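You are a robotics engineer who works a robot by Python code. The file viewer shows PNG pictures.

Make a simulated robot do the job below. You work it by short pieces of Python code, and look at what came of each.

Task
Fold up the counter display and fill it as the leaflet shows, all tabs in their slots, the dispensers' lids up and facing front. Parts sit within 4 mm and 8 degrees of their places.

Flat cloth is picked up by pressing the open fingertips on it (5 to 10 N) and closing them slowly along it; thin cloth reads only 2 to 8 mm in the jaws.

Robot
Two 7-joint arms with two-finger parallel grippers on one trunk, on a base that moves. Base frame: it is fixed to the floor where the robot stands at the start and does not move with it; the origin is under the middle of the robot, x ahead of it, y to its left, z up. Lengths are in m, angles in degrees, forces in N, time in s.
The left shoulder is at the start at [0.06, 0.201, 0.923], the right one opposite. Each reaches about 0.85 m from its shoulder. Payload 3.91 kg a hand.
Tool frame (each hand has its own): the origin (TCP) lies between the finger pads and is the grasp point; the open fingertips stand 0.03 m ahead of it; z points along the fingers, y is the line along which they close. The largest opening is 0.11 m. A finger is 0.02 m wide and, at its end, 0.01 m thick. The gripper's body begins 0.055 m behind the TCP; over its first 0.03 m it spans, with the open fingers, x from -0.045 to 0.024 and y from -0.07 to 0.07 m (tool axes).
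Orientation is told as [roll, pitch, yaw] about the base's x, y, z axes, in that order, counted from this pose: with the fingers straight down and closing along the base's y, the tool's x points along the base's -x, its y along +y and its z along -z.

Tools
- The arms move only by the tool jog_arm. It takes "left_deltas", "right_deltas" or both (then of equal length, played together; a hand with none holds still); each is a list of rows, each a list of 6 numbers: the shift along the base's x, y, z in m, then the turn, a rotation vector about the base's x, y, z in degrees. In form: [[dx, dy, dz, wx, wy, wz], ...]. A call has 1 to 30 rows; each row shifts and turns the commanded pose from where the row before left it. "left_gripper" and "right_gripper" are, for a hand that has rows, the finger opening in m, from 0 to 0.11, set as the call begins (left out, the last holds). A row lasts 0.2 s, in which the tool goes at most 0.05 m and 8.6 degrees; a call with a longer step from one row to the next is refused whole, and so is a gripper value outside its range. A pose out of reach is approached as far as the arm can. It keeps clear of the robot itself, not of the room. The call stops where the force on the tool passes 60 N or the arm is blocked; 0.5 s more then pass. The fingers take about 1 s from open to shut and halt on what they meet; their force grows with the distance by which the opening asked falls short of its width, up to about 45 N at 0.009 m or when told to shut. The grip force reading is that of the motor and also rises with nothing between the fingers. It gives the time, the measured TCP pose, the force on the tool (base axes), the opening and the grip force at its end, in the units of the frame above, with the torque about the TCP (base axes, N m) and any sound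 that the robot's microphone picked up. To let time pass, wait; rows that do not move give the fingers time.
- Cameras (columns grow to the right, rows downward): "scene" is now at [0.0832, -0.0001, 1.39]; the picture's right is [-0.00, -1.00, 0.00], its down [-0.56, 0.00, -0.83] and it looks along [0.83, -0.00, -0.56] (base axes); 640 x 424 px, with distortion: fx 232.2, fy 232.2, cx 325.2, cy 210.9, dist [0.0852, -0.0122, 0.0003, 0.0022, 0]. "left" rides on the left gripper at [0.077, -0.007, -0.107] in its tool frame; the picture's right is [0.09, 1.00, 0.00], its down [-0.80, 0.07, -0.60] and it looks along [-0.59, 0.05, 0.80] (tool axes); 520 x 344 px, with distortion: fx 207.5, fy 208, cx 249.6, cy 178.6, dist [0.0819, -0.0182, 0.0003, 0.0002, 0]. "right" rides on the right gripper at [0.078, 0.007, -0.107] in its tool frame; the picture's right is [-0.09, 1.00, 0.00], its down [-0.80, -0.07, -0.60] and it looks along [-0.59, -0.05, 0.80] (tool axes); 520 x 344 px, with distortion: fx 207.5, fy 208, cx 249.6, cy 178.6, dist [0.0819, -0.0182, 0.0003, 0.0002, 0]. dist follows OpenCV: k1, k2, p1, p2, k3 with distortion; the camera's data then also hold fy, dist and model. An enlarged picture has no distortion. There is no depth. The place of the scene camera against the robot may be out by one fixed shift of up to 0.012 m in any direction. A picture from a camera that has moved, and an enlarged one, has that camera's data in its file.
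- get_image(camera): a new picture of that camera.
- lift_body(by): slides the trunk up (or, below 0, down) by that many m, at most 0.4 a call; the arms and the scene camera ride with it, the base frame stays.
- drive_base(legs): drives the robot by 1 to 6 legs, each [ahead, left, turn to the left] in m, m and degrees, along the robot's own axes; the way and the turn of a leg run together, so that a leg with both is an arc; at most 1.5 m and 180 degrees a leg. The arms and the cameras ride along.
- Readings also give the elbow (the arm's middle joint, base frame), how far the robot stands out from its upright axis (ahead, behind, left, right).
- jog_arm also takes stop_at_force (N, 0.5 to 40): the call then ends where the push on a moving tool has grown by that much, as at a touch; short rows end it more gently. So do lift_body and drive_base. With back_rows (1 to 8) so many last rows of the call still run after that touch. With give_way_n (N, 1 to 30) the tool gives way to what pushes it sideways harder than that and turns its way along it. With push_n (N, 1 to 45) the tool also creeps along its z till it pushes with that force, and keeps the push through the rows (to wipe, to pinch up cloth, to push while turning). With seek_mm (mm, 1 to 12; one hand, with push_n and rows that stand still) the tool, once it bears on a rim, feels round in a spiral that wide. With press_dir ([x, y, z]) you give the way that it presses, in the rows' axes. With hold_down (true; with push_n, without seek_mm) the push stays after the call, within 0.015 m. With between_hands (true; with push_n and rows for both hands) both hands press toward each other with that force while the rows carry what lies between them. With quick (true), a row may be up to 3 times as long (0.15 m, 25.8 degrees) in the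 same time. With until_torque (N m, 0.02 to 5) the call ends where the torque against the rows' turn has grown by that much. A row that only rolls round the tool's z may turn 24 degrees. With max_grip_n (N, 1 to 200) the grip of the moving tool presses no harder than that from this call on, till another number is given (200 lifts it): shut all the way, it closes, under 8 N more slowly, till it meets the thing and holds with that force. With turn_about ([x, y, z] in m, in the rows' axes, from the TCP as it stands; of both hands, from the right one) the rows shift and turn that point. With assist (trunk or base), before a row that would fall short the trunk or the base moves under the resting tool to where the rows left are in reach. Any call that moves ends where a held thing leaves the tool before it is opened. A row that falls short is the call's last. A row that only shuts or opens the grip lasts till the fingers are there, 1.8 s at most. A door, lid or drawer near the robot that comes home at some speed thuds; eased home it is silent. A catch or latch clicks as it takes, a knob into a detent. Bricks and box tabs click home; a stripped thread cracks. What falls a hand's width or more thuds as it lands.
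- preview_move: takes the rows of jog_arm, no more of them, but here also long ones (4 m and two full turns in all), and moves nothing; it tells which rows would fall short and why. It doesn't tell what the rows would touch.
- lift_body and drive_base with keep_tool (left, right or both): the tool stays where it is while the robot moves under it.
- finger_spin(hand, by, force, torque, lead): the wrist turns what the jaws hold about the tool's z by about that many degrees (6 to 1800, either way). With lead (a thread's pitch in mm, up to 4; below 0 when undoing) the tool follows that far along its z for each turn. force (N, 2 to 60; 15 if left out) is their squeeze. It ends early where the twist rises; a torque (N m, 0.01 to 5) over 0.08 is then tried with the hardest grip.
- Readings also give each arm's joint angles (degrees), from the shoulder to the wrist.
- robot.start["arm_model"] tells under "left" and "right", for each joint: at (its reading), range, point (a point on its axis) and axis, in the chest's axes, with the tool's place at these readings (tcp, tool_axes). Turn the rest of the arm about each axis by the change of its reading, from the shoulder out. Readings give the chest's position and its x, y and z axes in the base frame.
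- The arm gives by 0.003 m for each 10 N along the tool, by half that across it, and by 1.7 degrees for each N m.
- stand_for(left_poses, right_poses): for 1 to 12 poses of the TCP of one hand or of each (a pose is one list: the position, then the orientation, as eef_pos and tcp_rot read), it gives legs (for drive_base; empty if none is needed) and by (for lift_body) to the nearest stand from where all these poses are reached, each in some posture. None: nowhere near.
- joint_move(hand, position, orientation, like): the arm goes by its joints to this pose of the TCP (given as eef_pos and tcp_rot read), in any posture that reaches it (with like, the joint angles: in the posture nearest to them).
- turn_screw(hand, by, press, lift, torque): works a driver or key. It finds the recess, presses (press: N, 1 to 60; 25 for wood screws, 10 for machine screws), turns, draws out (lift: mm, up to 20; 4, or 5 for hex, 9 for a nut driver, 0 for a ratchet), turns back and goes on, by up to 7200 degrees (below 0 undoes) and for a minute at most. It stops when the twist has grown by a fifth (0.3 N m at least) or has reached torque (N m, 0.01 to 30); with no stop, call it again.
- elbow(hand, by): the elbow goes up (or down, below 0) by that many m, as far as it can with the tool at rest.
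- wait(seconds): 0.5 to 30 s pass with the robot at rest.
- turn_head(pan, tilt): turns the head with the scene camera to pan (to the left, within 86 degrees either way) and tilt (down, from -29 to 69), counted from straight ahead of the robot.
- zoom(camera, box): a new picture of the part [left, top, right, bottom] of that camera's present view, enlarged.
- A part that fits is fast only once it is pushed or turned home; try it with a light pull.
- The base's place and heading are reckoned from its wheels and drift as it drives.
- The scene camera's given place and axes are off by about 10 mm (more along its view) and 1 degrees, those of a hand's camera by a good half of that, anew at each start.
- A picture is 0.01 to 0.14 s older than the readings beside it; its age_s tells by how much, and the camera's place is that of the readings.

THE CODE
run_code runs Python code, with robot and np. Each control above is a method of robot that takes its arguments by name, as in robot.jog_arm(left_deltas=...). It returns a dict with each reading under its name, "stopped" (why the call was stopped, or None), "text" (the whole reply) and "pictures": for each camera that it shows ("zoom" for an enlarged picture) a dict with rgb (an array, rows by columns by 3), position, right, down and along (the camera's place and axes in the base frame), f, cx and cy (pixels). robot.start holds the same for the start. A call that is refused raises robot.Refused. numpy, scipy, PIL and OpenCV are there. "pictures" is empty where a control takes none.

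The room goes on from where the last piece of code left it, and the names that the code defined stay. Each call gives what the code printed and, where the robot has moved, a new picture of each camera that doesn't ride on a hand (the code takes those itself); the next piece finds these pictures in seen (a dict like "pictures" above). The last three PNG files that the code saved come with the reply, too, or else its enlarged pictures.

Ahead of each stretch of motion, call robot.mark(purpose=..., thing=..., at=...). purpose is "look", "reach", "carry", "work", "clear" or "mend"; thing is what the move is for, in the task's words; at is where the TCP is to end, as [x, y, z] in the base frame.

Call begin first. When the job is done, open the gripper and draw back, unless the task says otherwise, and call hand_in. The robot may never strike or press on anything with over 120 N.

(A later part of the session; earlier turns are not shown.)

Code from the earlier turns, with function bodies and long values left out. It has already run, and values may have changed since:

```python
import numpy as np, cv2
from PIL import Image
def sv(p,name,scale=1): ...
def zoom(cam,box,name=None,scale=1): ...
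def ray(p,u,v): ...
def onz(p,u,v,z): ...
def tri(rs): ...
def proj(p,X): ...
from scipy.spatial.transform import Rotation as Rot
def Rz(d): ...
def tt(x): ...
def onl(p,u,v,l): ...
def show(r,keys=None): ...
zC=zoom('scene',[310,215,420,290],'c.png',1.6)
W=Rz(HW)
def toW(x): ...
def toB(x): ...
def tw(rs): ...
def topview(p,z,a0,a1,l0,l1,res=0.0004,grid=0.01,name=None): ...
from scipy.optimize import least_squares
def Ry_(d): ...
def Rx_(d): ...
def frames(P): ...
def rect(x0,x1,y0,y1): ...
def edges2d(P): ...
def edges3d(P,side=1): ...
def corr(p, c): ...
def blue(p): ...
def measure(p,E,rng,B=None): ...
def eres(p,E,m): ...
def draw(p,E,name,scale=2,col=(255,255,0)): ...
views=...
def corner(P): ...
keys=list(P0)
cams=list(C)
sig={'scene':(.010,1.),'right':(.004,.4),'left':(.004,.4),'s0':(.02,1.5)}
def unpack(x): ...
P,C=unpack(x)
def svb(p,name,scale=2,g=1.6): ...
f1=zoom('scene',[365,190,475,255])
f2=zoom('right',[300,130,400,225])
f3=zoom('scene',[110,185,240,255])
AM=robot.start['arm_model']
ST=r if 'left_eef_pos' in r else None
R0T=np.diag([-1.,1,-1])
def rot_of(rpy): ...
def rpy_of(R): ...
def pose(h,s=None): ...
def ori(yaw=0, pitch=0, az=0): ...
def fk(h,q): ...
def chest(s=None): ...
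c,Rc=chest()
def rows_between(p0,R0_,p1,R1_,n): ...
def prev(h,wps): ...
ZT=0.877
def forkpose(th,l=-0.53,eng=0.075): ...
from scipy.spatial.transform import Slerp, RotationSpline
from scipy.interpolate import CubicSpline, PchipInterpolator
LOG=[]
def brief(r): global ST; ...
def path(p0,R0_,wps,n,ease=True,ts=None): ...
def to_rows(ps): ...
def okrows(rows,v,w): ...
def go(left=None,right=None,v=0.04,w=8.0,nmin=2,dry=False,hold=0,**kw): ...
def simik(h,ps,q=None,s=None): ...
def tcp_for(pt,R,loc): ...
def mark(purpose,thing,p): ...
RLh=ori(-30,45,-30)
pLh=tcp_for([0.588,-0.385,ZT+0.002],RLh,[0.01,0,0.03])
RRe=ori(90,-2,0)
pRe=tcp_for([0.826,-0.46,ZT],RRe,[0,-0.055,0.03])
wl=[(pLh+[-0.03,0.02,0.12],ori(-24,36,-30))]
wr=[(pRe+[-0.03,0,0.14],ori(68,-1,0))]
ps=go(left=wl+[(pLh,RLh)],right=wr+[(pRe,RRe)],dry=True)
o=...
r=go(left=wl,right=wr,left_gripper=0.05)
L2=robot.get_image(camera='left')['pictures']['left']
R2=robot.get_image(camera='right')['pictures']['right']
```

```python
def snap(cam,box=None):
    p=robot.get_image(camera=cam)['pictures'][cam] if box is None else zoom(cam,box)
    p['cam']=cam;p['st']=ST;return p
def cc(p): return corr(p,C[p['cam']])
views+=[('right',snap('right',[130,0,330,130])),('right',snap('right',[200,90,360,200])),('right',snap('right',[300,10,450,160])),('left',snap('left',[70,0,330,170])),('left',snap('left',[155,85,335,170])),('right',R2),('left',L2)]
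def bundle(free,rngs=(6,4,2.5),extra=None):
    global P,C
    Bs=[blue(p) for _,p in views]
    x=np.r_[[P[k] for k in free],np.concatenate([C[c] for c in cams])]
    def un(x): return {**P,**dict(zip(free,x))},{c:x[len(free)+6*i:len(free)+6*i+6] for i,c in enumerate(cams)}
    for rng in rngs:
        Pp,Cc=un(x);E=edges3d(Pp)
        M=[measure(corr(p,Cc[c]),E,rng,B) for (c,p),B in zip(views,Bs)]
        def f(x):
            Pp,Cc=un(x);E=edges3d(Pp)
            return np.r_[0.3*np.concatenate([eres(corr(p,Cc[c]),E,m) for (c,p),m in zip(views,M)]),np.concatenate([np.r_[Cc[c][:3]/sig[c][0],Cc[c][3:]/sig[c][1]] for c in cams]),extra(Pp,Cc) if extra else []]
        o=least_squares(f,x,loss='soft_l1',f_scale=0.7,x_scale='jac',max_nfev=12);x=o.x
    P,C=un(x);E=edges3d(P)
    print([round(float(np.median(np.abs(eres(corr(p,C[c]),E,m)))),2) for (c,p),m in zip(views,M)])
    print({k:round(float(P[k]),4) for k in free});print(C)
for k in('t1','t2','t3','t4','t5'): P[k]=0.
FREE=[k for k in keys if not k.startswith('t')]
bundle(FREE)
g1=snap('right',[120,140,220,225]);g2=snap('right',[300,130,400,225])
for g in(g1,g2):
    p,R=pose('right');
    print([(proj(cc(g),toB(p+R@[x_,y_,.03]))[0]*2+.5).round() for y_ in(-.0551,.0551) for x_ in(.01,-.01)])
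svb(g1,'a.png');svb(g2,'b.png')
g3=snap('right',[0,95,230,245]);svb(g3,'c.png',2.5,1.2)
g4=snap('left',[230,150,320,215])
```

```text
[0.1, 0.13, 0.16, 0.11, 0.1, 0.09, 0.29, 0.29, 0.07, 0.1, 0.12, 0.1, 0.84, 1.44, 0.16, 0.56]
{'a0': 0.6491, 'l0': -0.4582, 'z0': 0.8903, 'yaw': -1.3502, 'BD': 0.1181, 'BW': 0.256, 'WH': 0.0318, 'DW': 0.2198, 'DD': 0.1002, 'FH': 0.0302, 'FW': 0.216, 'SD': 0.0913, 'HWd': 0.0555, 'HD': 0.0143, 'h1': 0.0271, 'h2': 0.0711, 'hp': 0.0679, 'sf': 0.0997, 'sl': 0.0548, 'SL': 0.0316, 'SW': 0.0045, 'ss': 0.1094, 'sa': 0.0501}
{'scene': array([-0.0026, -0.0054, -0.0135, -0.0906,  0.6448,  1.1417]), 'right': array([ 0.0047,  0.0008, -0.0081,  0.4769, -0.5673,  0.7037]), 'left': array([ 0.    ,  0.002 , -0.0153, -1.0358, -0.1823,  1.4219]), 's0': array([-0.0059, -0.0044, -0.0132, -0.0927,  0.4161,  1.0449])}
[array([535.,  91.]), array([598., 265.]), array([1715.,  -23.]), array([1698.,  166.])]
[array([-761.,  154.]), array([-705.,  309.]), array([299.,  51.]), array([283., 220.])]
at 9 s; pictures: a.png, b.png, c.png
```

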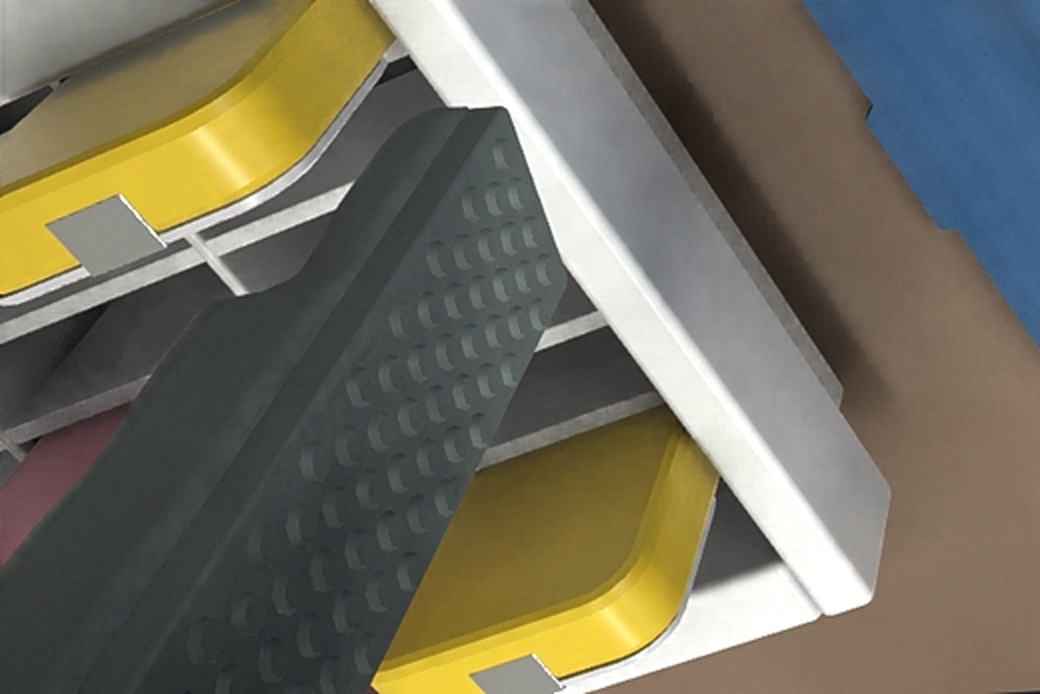

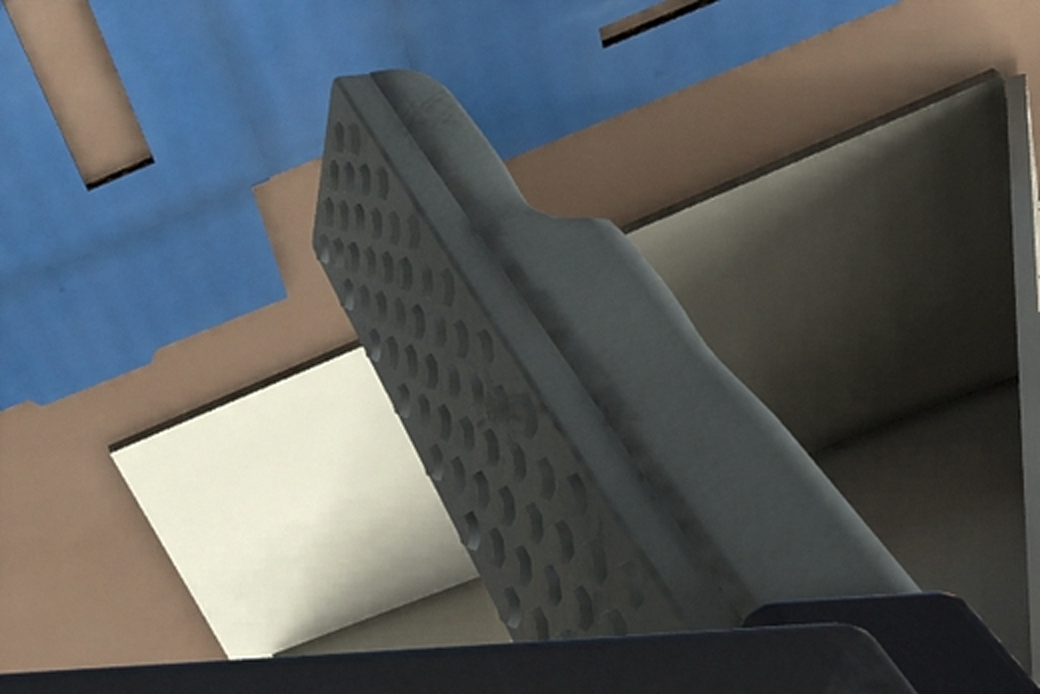

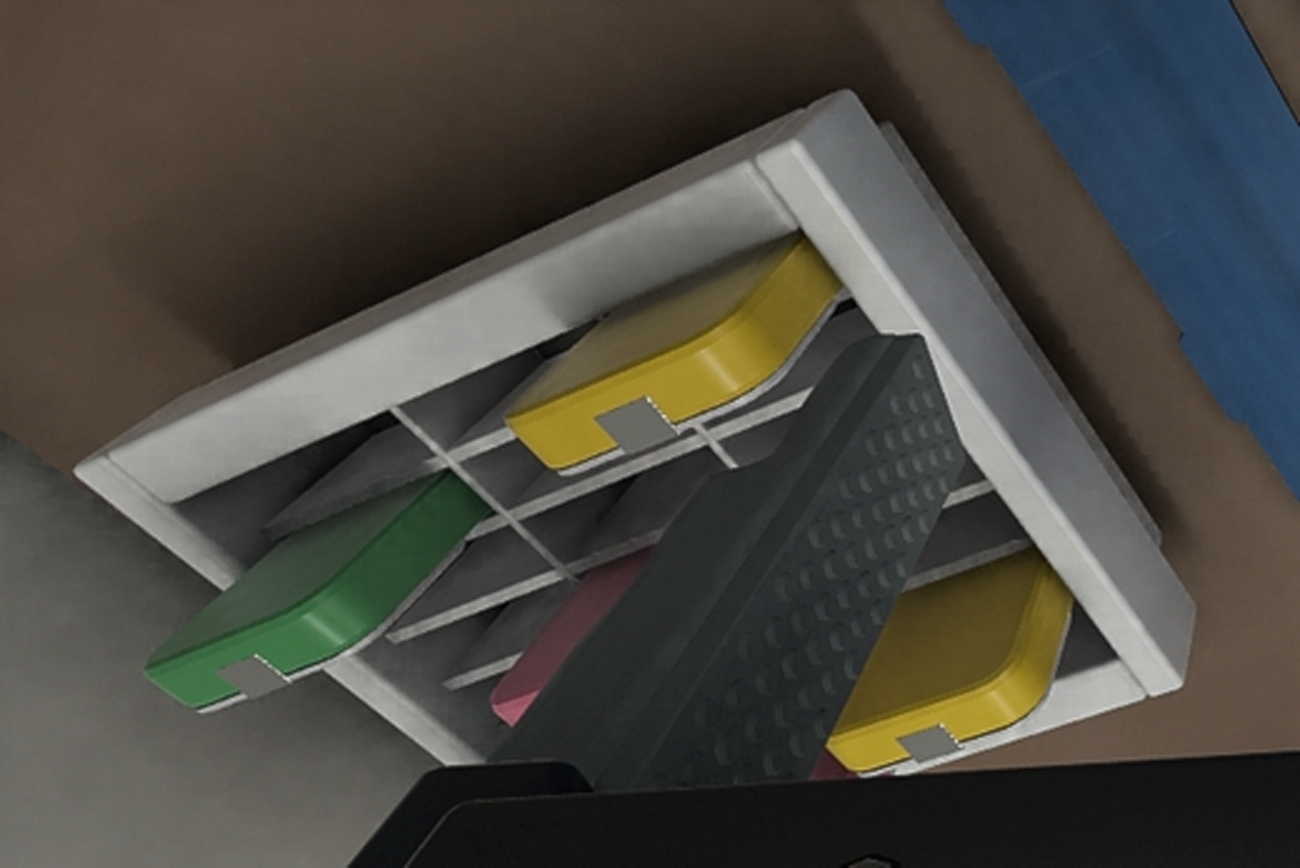

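```python
P.update(a0=0.6575,l0=-0.46,z0=0.879,yaw=-0.45)
def pnp(vs,c0,Pp=None,rngs=(14,9,5,3,2),side=1):
    E=edges3d(Pp or P,side);c=np.array(c0,float);Bs=[blue(p) for p in vs]
    for rng in rngs:
        M=[measure(corr(p,c),E,max(rng*p['f']/520,2),B) for p,B in zip(vs,Bs)]
        o=least_squares(lambda c:np.concatenate([eres(corr(p,c),E,m) for p,m in zip(vs,M)]),c,loss='cauchy',f_scale=max(rng/4,0.5),x_scale='jac');c=o.x
    return c,np.median(np.abs(o.fun)),len(o.fun)
V=[p for _,p in views]
groups=[('scene',V[0:3]),('right',V[3:6]),('left',V[6:8]),('right',V[9:12]+[R2]),('left',V[12:14]+[L2])]
c0={'scene':[0.0044,0.0003,-0.0047,-0.0828,-0.1048,0.6524],'right':[0.0019,0.0017,0.0046,0.5375,-0.0268,0.0124],'left':[-0.0006,-0.0014,-0.0023,-0.6142,0.1028,0.4728]}
GC=[]
for c,vs in groups:
    o=pnp(vs,c0[c]);print(c,o);GC.append(o[0])
draw(corr(V[12],GC[4]),edges3d(P),'a.png',2.5)
p,R=pose('right')
obs=[(g1,(.01,-.0551,.03),(509,107)),(g1,(-.01,-.0551,.03),(571,279)),(g2,(.01,.0551,.03),(332,77)),(g2,(-.01,.0551,.03),(313,246))]
def fres(c,p=p,R=R,obs=obs): return np.concatenate([proj(corr(g,c),toB(p+R@np.array(x)))[0]*2+.5-uv for g,x,uv in obs])
o=least_squares(lambda c:np.r_[fres(c)/3,c[:3]/.005,c[3:]/.6],np.zeros(6));print(o.x,o.fun)
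svb(g4,'b.png');g5=snap('left',[165,140,255,205]);svb(g5,'c.png')
```

```text
scene (array([ 0.0051,  0.0009, -0.003 , -0.1065, -0.1075,  0.6469]), np.float64(0.13104796581601705), 981)
right (array([ 0.0019,  0.0012,  0.0057,  0.5495, -0.0488, -0.0053]), np.float64(0.10245584901153643), 872)
left (array([-0.0021, -0.0028, -0.0012, -0.6714,  0.1144,  0.4533]), np.float64(0.10191050888004351), 409)
right (array([-0.0044, -0.0025,  0.003 ,  0.5875, -0.0595, -0.042 ]), np.float64(0.11521244859227345), 809)
left (array([ 0.002 , -0.0074, -0.0007, -0.5927,  0.2447,  0.3981]), np.float64(0.13534445010146862), 798)
[ 0.0024 -0.0041 -0.0005 -0.2311  0.0971 -0.0563] [-0.3789 -1.3161  0.833   1.4252  0.37   -0.9528 -0.8252  0.9715  0.4844
 -0.822  -0.1054 -0.3852  0.1618 -0.0938]
at 9 s; pictures: a.png, b.png, c.png
```

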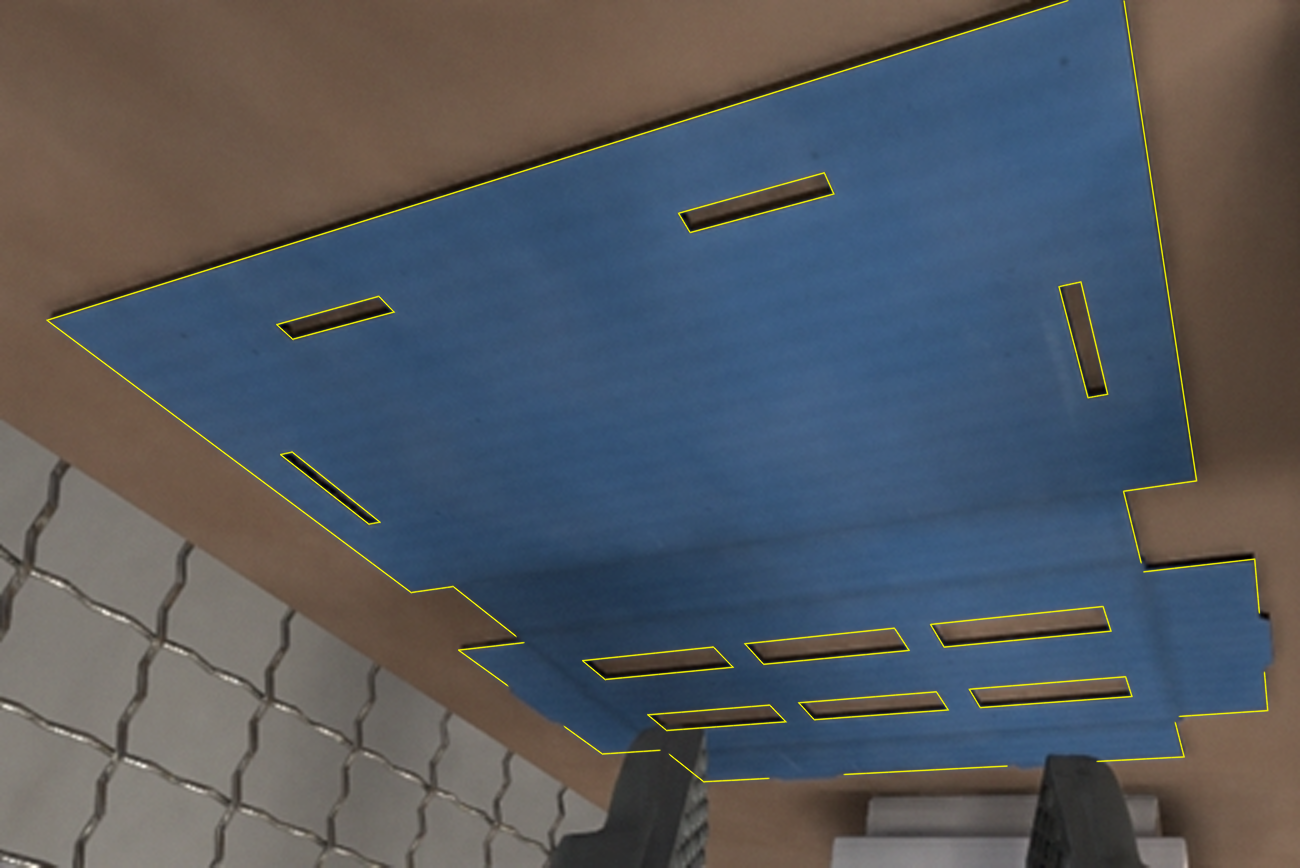

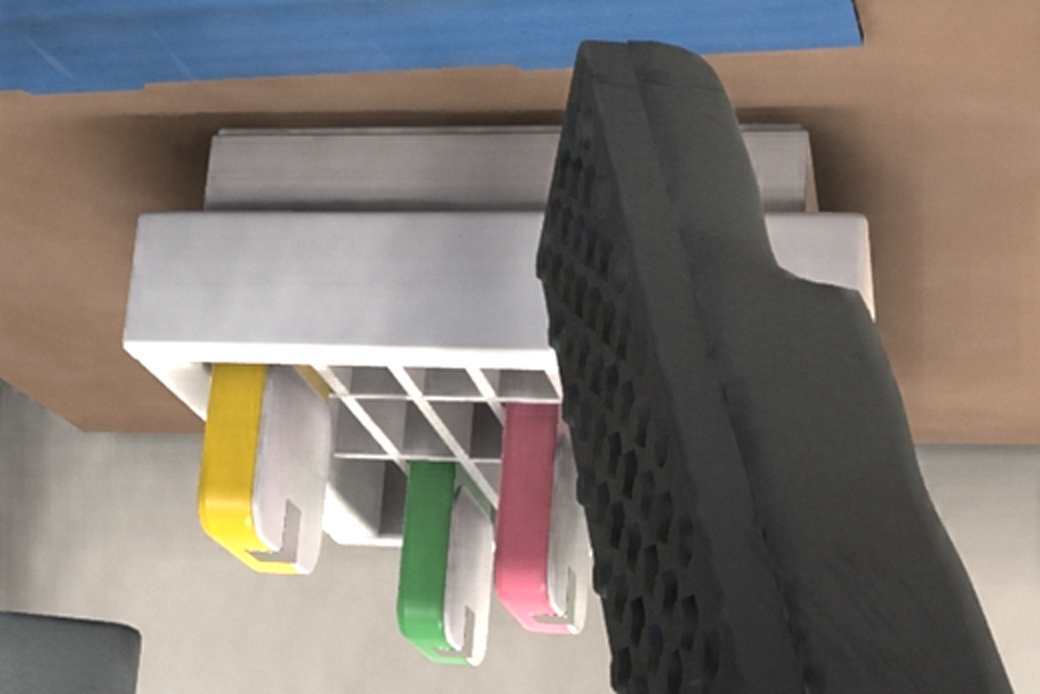

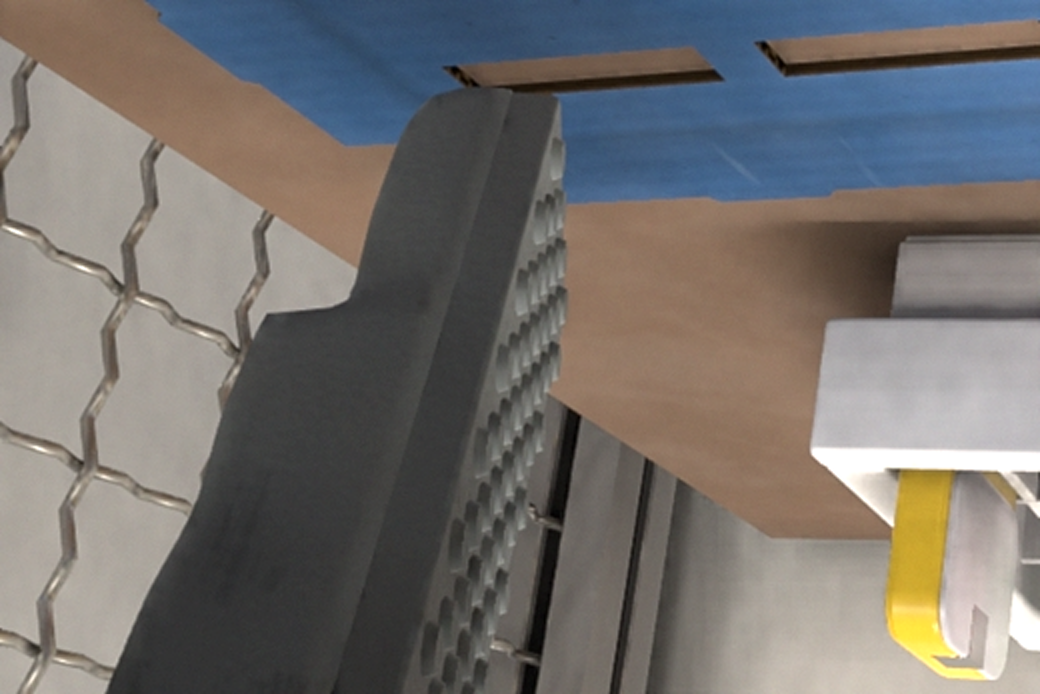

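```python
C['scene']=GC[0]
def fit_fingers(h,obs,rot):
    p,R=pose(h,obs[0][0]['st'])
    def f(x):
        c=np.r_[x[:3],rot]
        return np.concatenate([proj(corr(g,c),toB(p+R@np.array([np.sign(q[0])*x[3],q[1]+np.sign(q[1])*x[4],q[2]])))[0]*2+.5-uv for g,q,uv in obs]+[[(x[3]-.01)/.0003,x[4]/.0001]])
    o=least_squares(f,[0,0,0,.01,0],x_scale=1e-3);print(h,o.x,o.fun.round(1));return np.r_[o.x[:3],rot]
C['right']=fit_fingers('right',obs,[0.57,-0.055,-0.025])
obsL=[(g5,(.01,-.0247,.03),(560,95)),(g5,(-.01,-.0247,.03),(567,310)),(g4,(.01,.0247,.03),(579,41)),(g4,(-.01,.0247,.03),(536,262))]
C['left']=fit_fingers('left',obsL,[-0.63,0.18,0.42])
def fitP(vs,free,Pp=None,rngs=(12,8,5,3,2),side=1,sel=None,verbose=True):
    Pp=dict(Pp or P);Bs=[blue(p) for p in vs];x=np.array([Pp[k] for k in free],float)
    for rng in rngs:
        E=edges3d({**Pp,**dict(zip(free,x))},side)
        M=[measure(p,E,max(rng*p['f']/520,2),B) for p,B in zip(vs,Bs)]
        if sel is not None: M=[m[np.isin(m[:,0].astype(int),sel)] for m in M]
        def f(x):
            E=edges3d({**Pp,**dict(zip(free,x))},side);return np.concatenate([eres(p,E,m) for p,m in zip(vs,M)])
        o=least_squares(f,x,loss='cauchy',f_scale=max(rng/4,0.5),x_scale='jac');x=o.x
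    Pp.update(zip(free,map(float,x)))
    if verbose: print({k:round(Pp[k],4) for k in free},round(float(np.median(np.abs(o.fun))),2),len(o.fun))
    return Pp
POSE=['a0','l0','z0','yaw']
fits=[fitP([corr(p,C[c]) for p in vs],POSE) for c,vs in groups]
s=snap('scene',[385,280,480,390]);fitP([cc(s)],['a0','l0','yaw'])
print(ST['robot x, y, heading'],ST['chest position'])
PR,PL=fits[3],fits[4]
def shifted(p,Pfrom,Pto):
    q=dict(p);q['position']=p['position']+toB([Pto[k]-Pfrom[k] for k in('a0','l0','z0')]);return q
print('rim right top',tw([ray(cc(g3),795/2.5,142/2.5),ray(shifted(cc(g4),PL,PR),124/2,345/2)]))
print('rim left top',tw([ray(cc(g3),1182/2.5,688/2.5),ray(shifted(corr(zC,C['scene']),P,PR),427/1.6,458/1.6)]))
print('yellow top',tw([ray(cc(g3),647/2.5,397/2.5),ray(shifted(corr(zC,C['scene']),P,PR),776/1.6,346/1.6)]))
```

```text
right [ 0.0029 -0.0019 -0.0001  0.0095  0.    ] [ 0.   0.3  0.2  1.5  0.6 -0.5 -0.9 -1.4 -1.6  0.1]
left [ 0.     -0.0071 -0.0031  0.0093  0.    ] [ 0.9  1.2 -1.5  7.6 -0.  -1.5  0.5 -7.4 -2.2  0.3]
{'a0': 0.6575, 'l0': -0.46, 'z0': 0.879, 'yaw': -0.4499} 0.13 981
{'a0': 0.6515, 'l0': -0.4586, 'z0': 0.8817, 'yaw': -0.433} 0.1 872
{'a0': 0.6529, 'l0': -0.458, 'z0': 0.8774, 'yaw': -0.3731} 0.11 407
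{'a0': 0.6505, 'l0': -0.4578, 'z0': 0.882, 'yaw': -0.4648} 0.12 809
{'a0': 0.6546, 'l0': -0.4612, 'z0': 0.8805, 'yaw': -0.5134} 0.15 797
{'a0': 0.6573, 'l0': -0.4599, 'yaw': -0.4309} 0.09 320
[0.3056, -0.1054, 31.2] [0.3081, -0.1057, 1.0724]
rim right top (array([ 0.8341, -0.5068,  0.9337]), array([0., 0.]))
rim left top (array([ 0.8469, -0.3544,  0.9344]), array([0.0003, 0.0003]))
yellow top (array([ 0.8669, -0.4876,  0.9713]), array([0.0003, 0.0003]))
at 9 s; pictures: 057_zoom.png
```

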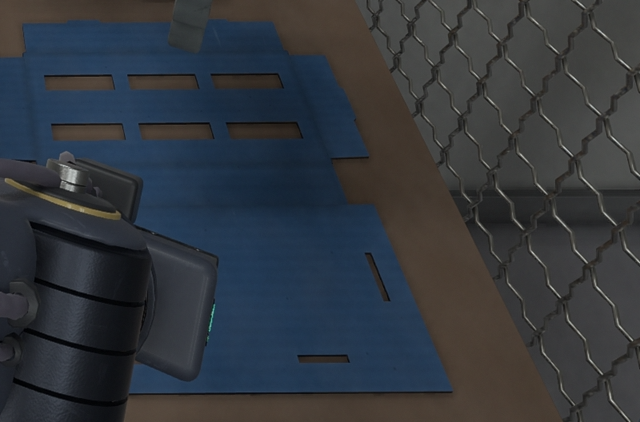

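```python
P=dict(PR);C['scene']=pnp(V[0:3],GC[0],P)[0];print(C['scene'])
ZT=0.880
pLh=tcp_for([0.585,-0.387,0.8805+0.007],RLh,[0.0095,0,0.03])
RRe=ori(89.55,-2.2,0);pRe=tcp_for([0.8168,-0.448,ZT+0.006],RRe,[0,-0.0551,0.03])
mark('reach','counter display',pRe)
r=go(left=[(pLh+[-0.005,0.003,0.04],RLh),(pLh,RLh)],right=[(pRe+[-0.006,0,0.075],RRe),(pRe,RRe)],v=0.03)
vr=[snap('right'),snap('right',[110,95,250,215]),snap('right',[200,0,440,200])]
PR=fitP([cc(p) for p in vr],POSE,rngs=(6,4,3,2))
sv(vr[0],'a.png',2);draw(cc(vr[1]),edges3d(PR),'b.png')
vl=[snap('left')];sv(vl[0],'c.png',2)
```

```text
[ 0.0028  0.0022 -0.0105 -0.1066 -0.0952  0.6551]
t 11.2 stopped: None
  left [ 0.5726 -0.3784  0.9172] rpyW [ -0.2 -45.1 -29.8] F [0.3 0.1 0.8] T [-0.04 -0.    0.01] w 0.0494 0.1 elb [ 0.436 -0.167  1.34 ] q [ -50.   51.    4.  123. -127.   37.  140.]
  right [ 0.7621 -0.4498  0.9179] rpyW [ 1.9  0.  89.4] F [-0.7 -0.   0.9] T [-0.    0.01  0.  ] w 0.1102 0.1 elb [ 0.517 -0.553  1.278] q [  6.  48.  13.  79. -34.  62. -68.]
  > left joints allow a turn about the tool's z of: [360.0, -100.0]
  > right joints allow a turn about the tool's z of: [290.0, -120.0]
{'a0': 0.6514, 'l0': -0.4577, 'z0': 0.8818, 'yaw': -0.4072} 0.21 491
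at 11 s; pictures: scene, a.png, b.png, c.png
```

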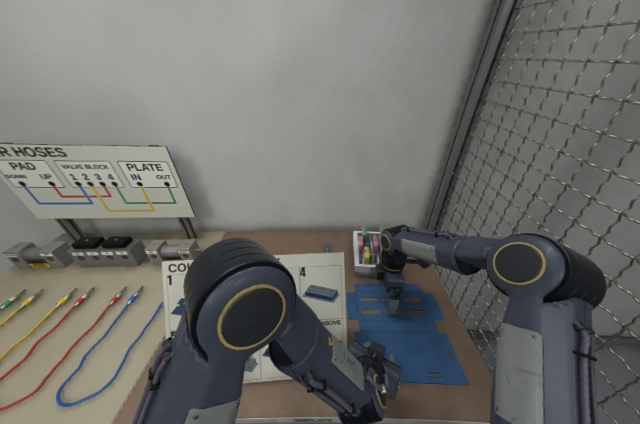

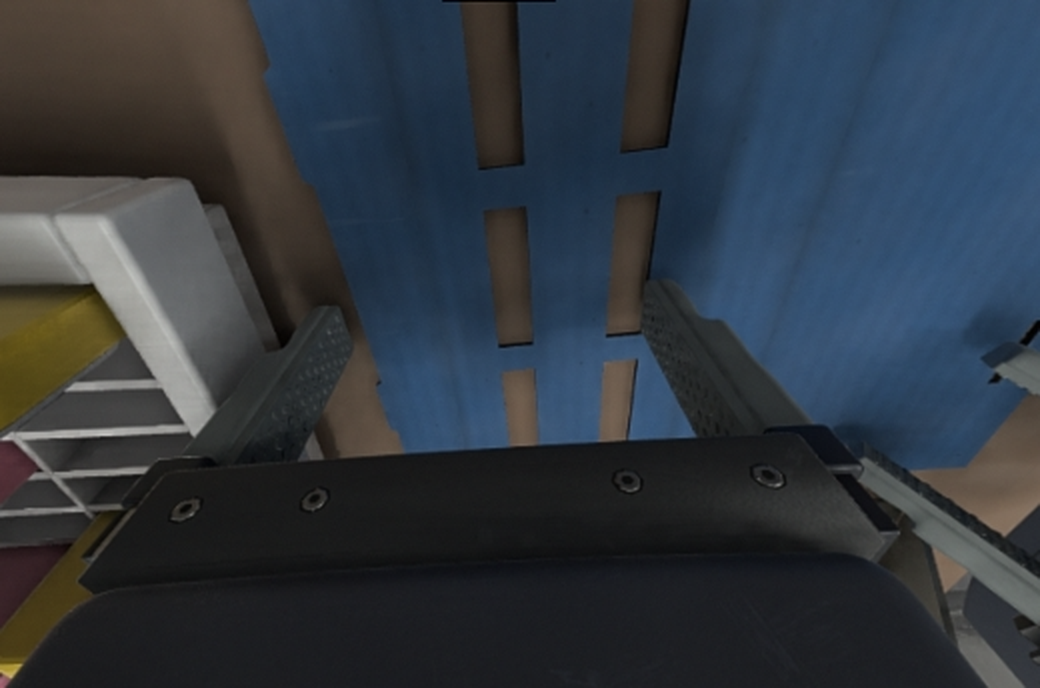

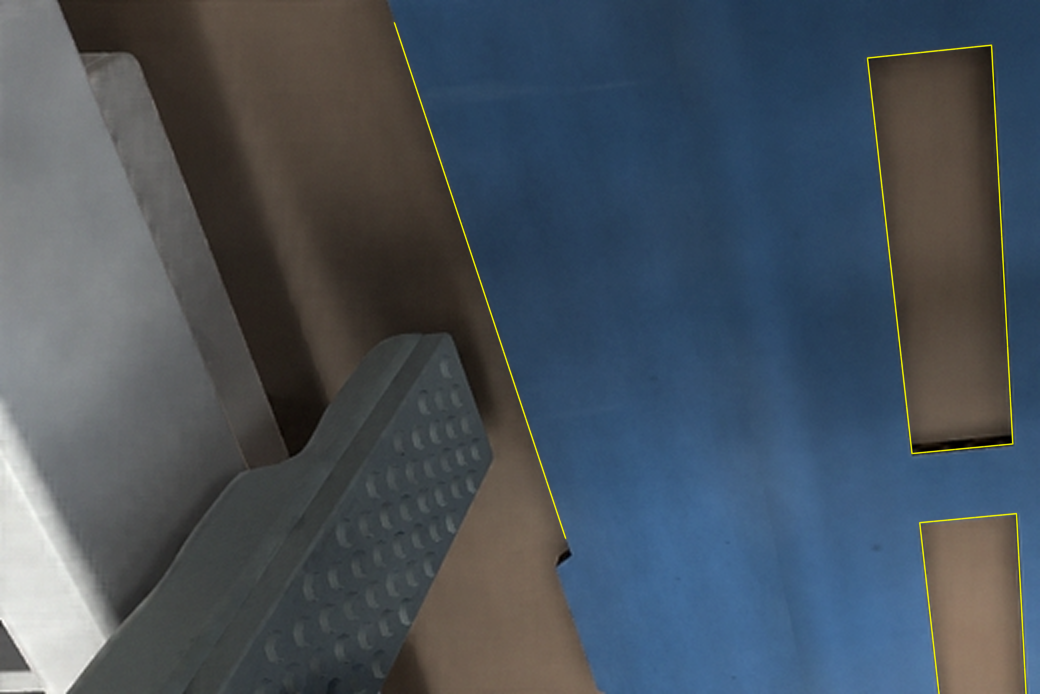

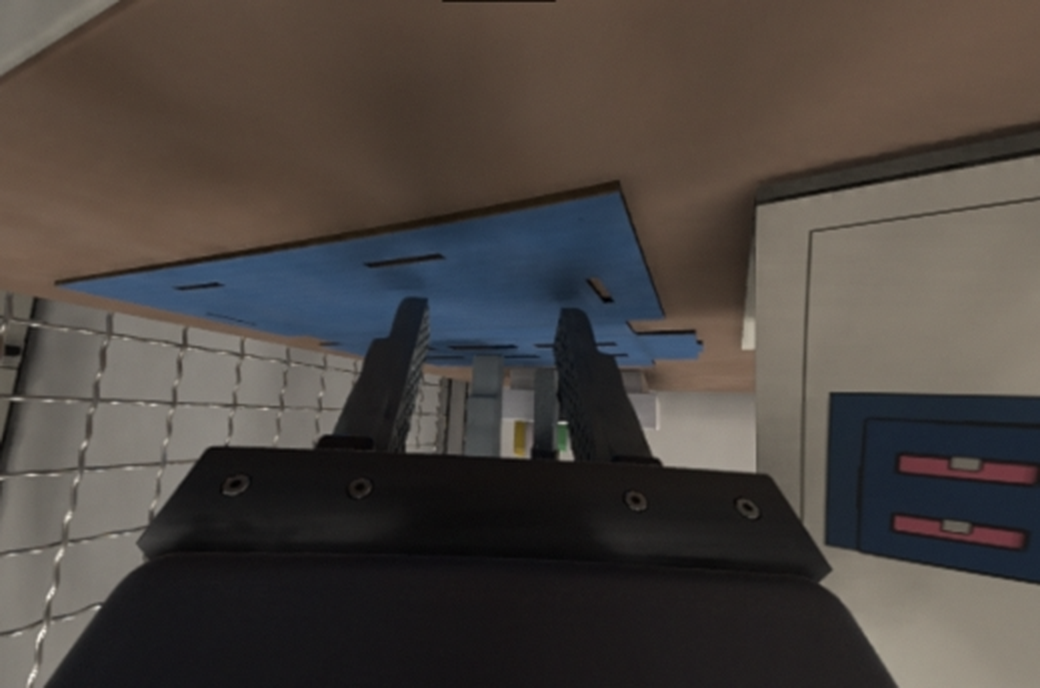

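```python
def jog(h,steps,**kw):
    rows=[[*map(float,toB(s[:3])),*map(float,toB(s[3:6] if len(s)>3 else [0,0,0]))] for s in steps]
    r=robot.jog_arm(**{h+'_deltas':rows},**kw);brief(r);return r
def tip(h,loc): p,R=pose(h);return p+R@np.array(loc,float)
mark('work','counter display',pose('left')[0]+[0,0,-0.008])
r=jog('left',[[0,0,-.003],[0,0,-.003],[0,0,0],[0,0,0]],push_n=16,press_dir=[0,0,-1],hold_down=True)
print(tip('left',[.0095,0,.03]))
FAR=[0,-0.0551,0.03];print(tip('right',FAR))
mark('reach','counter display',pose('right')[0]+[-0.001,0,-0.006])
r=jog('right',[[-.0004,0,-.002],[-.0003,0,-.0015]]+[[0,0,-.0006]]*8,stop_at_force=3)
print(tip('right',FAR))
vr=[snap('right'),snap('right',[130,125,220,195]),snap('right',[200,0,440,200])]
PR=fitP([cc(p) for p in vr],POSE,PR,rngs=(4,3,2))
draw(cc(vr[1]),edges3d(PR),'b.png')
v=snap('left',[215,155,305,215]);svb(v,'a.png')
```

```text
t 12.2 stopped: None
  left [ 0.5725 -0.378   0.9106] rpyW [ -0.1 -46.1 -29.7] F [ 0.3 -0.1 17.1] T [-0.07 -0.27 -0.01] w 0.0494 0.1 elb [ 0.447 -0.166  1.335] q [ -49.   53.    5.  123. -130.   39.  143.]
  right [ 0.7622 -0.4494  0.9175] rpyW [ 1.9  0.  89.4] F [ 0.1 -0.2 -1.4] T [-0.04  0.01  0.  ] w 0.1102 0.1 elb [ 0.518 -0.551  1.277] q [  6.  48.  13.  78. -34.  62. -68.]
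  > left_mean force: [0.09, 0.07, 22.41]
  > right_mean force: [-0.04, -0.25, -0.05]
  > left joints allow a turn about the tool's z of: [360.0, -100.0]
[ 0.5855 -0.3855  0.883 ]
[ 0.8163 -0.4499  0.8857]
t 13.8 stopped: stopped in row 6 (right hand): the force on the tool changed by as much as was asked; the commanded pose now lies on the row's line, as far along as the tool got
  left [ 0.573  -0.378   0.9106] rpyW [ -0.1 -45.9 -29.8] F [ 0.9 -1.2 16.3] T [-0.06 -0.22 -0.01] w 0.0494 0.0 elb [ 0.444 -0.17   1.337] q [ -49.   53.    5.  123. -130.   39.  142.]
  right [ 0.7611 -0.4474  0.912 ] rpyW [ 1.9 -0.1 89.5] F [0.5 0.1 0.4] T [ 0.02 -0.06  0.  ] w 0.1102 0.0 elb [ 0.521 -0.548  1.277] q [  6.  48.  13.  79. -34.  61. -67.]
  > right joints allow a turn about the tool's z of: [290.0, -120.0]
  > stopped in row 6 (right hand): the force on the tool changed by as much as was asked; the commanded pose now lies on the row's line, as far along as the tool got
[ 0.8152 -0.4478  0.8802]
{'a0': 0.6518, 'l0': -0.4575, 'z0': 0.882, 'yaw': -0.4442} 0.18 379
at 14 s; pictures: scene, b.png, a.png
```

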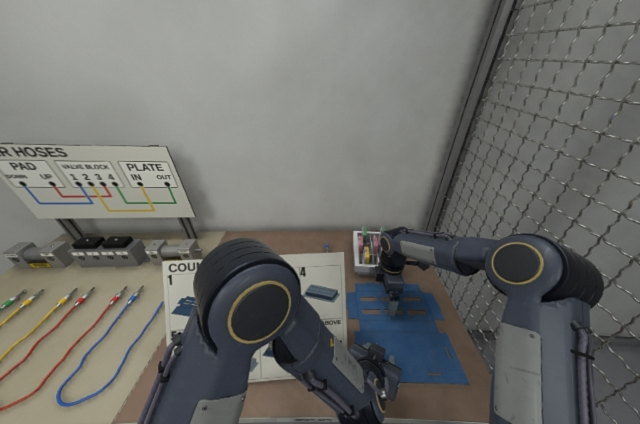

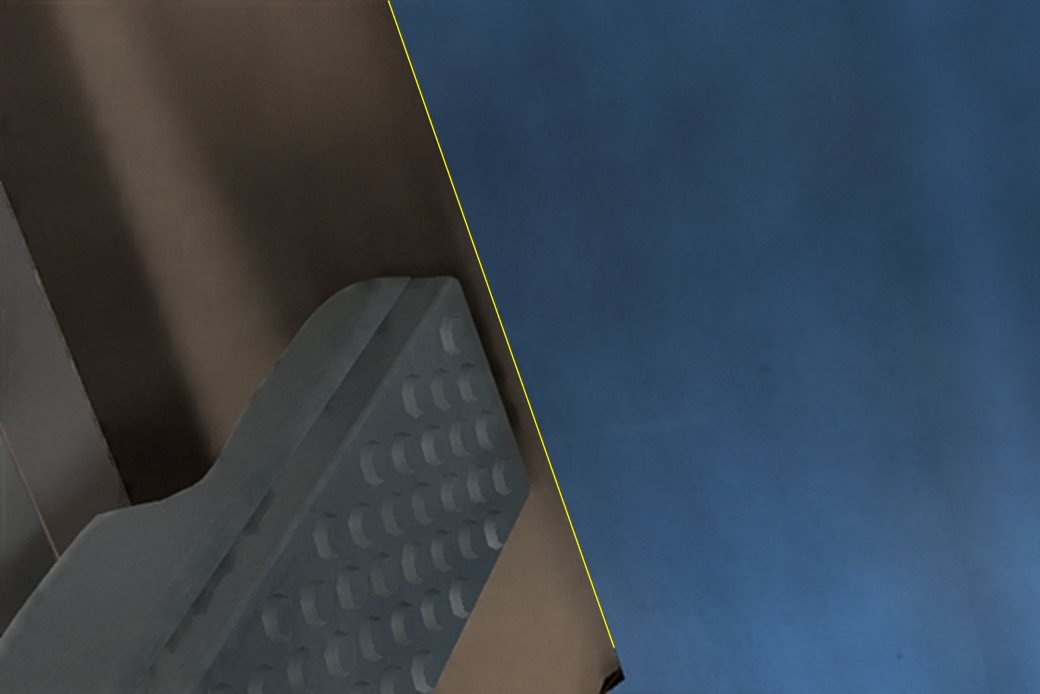

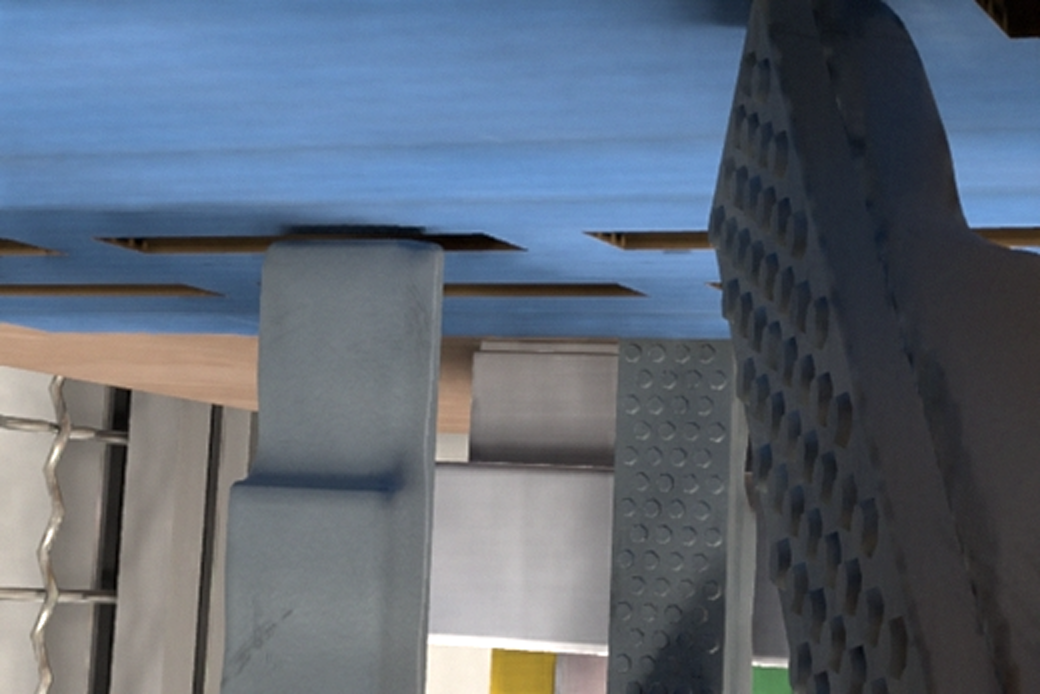

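```python
P=dict(PR);A0=P['a0'];Z0=P['z0'];LEN=P['WH']+P['DD']+P['FH']
def arcpt(th,s,l=-0.4478,off=-0.0018):
    return np.array([A0,l,Z0])+Ry_(th)@[LEN-s,0,off]
pts=[tip('right',FAR)]+[arcpt(t,s) for t,s in[(0,-.0001),(0,.0008),(0.6,.0010),(1.8,.0013),(3.6,.0017),(6,.0021),(9,.0025),(12.5,.0028),(15,.003)]]
mark('work','counter display back wall',pose('right')[0]+pts[-1]-pts[0])
r=jog('right',list(np.diff(pts,axis=0)))
print(tip('right',FAR),pts[-1])
vr=[snap('right'),snap('right',[130,125,220,195])]
sv(vr[0],'a.png',2);svb(vr[1],'b.png')
vl=[snap('left')];sv(vl[0],'c.png',2)
```

```text
t 16.0 stopped: None
  left [ 0.573  -0.378   0.9106] rpyW [ -0.1 -45.9 -29.8] F [-0.2 -0.5 16. ] T [-0.12 -0.21 -0.02] w 0.0494 0.0 elb [ 0.444 -0.17   1.337] q [ -49.   53.    5.  123. -130.   39.  142.]
  right [ 0.7532 -0.446   0.9535] rpyW [ 2.   0.  89.4] F [-0.1 -0.1  0.5] T [-0.04 -0.02  0.  ] w 0.1102 0.1 elb [ 0.499 -0.554  1.299] q [  5.  43.  14.  80. -32.  66. -68.]
  > right joints allow a turn about the tool's z of: [290.0, -120.0]
[ 0.8072 -0.4466  0.9216] [ 0.8059 -0.4478  0.9215]
at 16 s; pictures: scene, a.png, b.png, c.png
```

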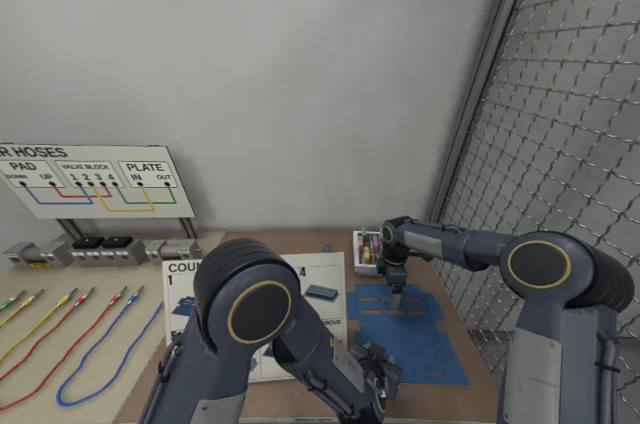

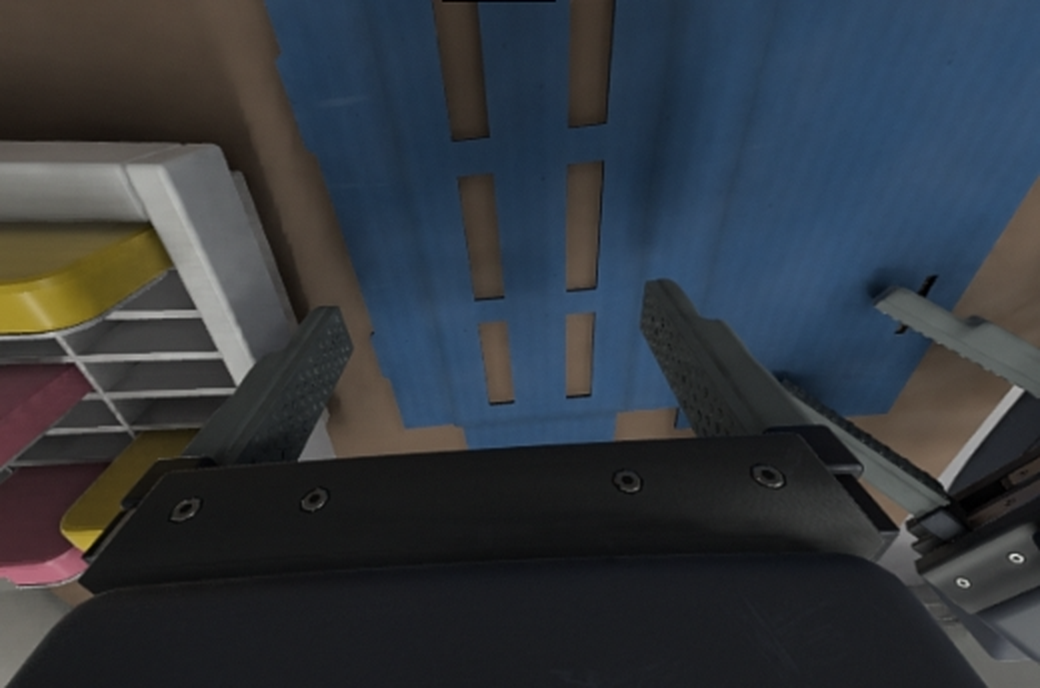

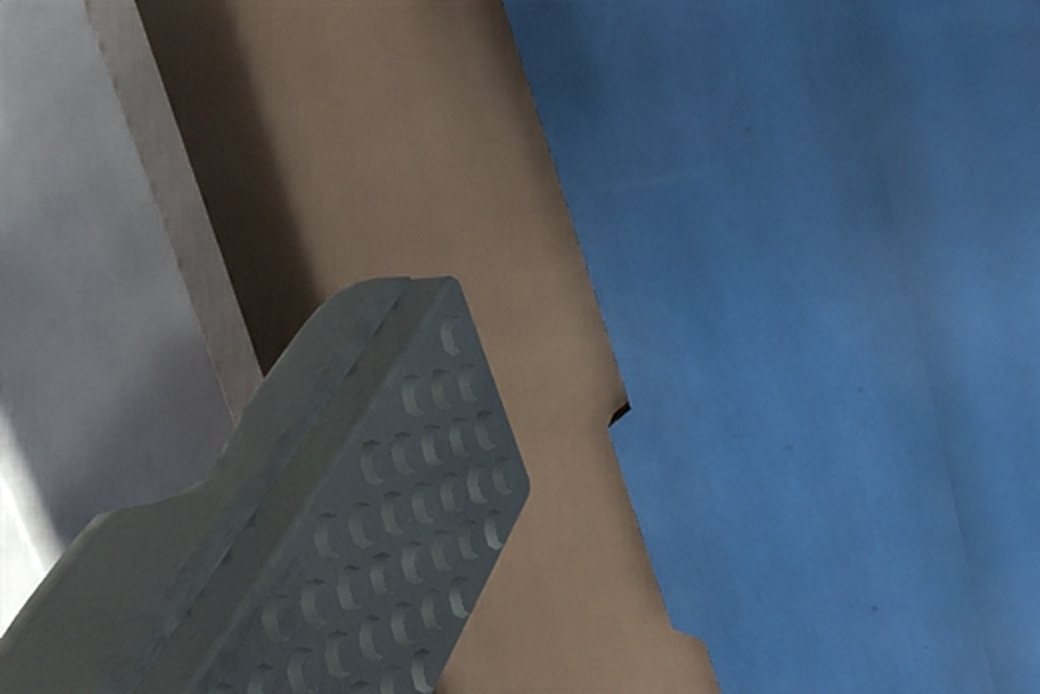

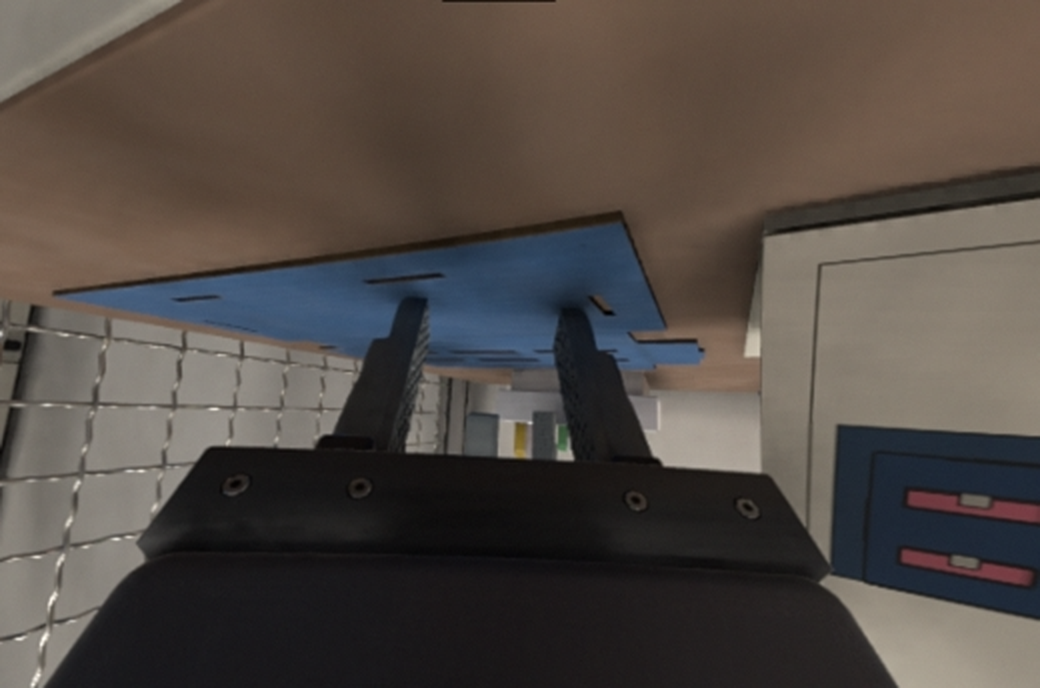

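```python
vr=[snap('right'),snap('right',[120,0,340,150]),snap('right',[160,110,350,230]),snap('right',[320,70,520,220])]
Pn=fitP([cc(p) for p in vr],POSE,PR,rngs=(4,3,2))
Pn=fitP([cc(p) for p in vr],POSE+['t1','t2','t3'],PR,rngs=(4,3,2))
v=snap('left',[280,95,370,195]);svb(v,'a.png')
vl=[snap('left'),v,snap('left',[20,110,230,190])]
PL=fitP([cc(p) for p in vl],POSE,PL,rngs=(6,4,3,2))
print(LOG[-1]['text'])
```

```text
{'a0': 0.6503, 'l0': -0.4574, 'z0': 0.8822, 'yaw': -0.3945} 0.18 728
{'a0': 0.6503, 'l0': -0.4574, 'z0': 0.8822, 'yaw': -0.3958, 't1': 0.23, 't2': -0.0609, 't3': -1.1512} 0.16 727
{'a0': 0.6545, 'l0': -0.4632, 'z0': 0.8824, 'yaw': -0.3906} 0.28 411
time_s: 16.0
left_eef_pos: [0.6858, -0.0289, 0.9106]
left_tcp_rot: [-0.1, -45.9, 1.2]
left_force: [0.1, -0.5, 16.0]
left_still pressing with: 16
left_wrist_torque: [0.0, -0.24, -0.02]
left_gripper_width: 0.0494
left_gripper_force: 0.0
left_joint angles: [-48.6, 52.8, 5.1, 122.7, -129.9, 38.9, 142.3]
left_elbow: [0.4681, 0.0829, 1.3367]
right_eef_pos: [0.8753, 0.0056, 0.9535]
right_tcp_rot: [2.0, 0.0, 120.4]
right_force: [0.0, -0.1, 0.5]
right_wrist_torque: [-0.02, -0.04, 0.0]
right_gripper_width: 0.1102
right_gripper_force: 0.1
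right_joint angles: [4.6, 43.4, 14.0, 79.9, -32.5, 65.8, -67.5]
right_elbow: [0.713, -0.2176, 1.2988]
right joints allow a turn about the tool's z of: [290.0, -120.0]
trunk travel left (down, up): [-0.517, 0.073]
robot x, y, heading: [0.3056, -0.1053, 31.2]
stands out: [0.618, 0.287, 0.298, 0.378]
chest position: [0.3077, -0.1059, 1.072]
chest axes: [[0.8582, 0.5134, -0.0013], [-0.5134, 0.8582, 0.0006], [0.0014, 0.0001, 1.0]]
head pan, tilt: [-0.2, 33.7]
at 16 s; pictures: a.png
```

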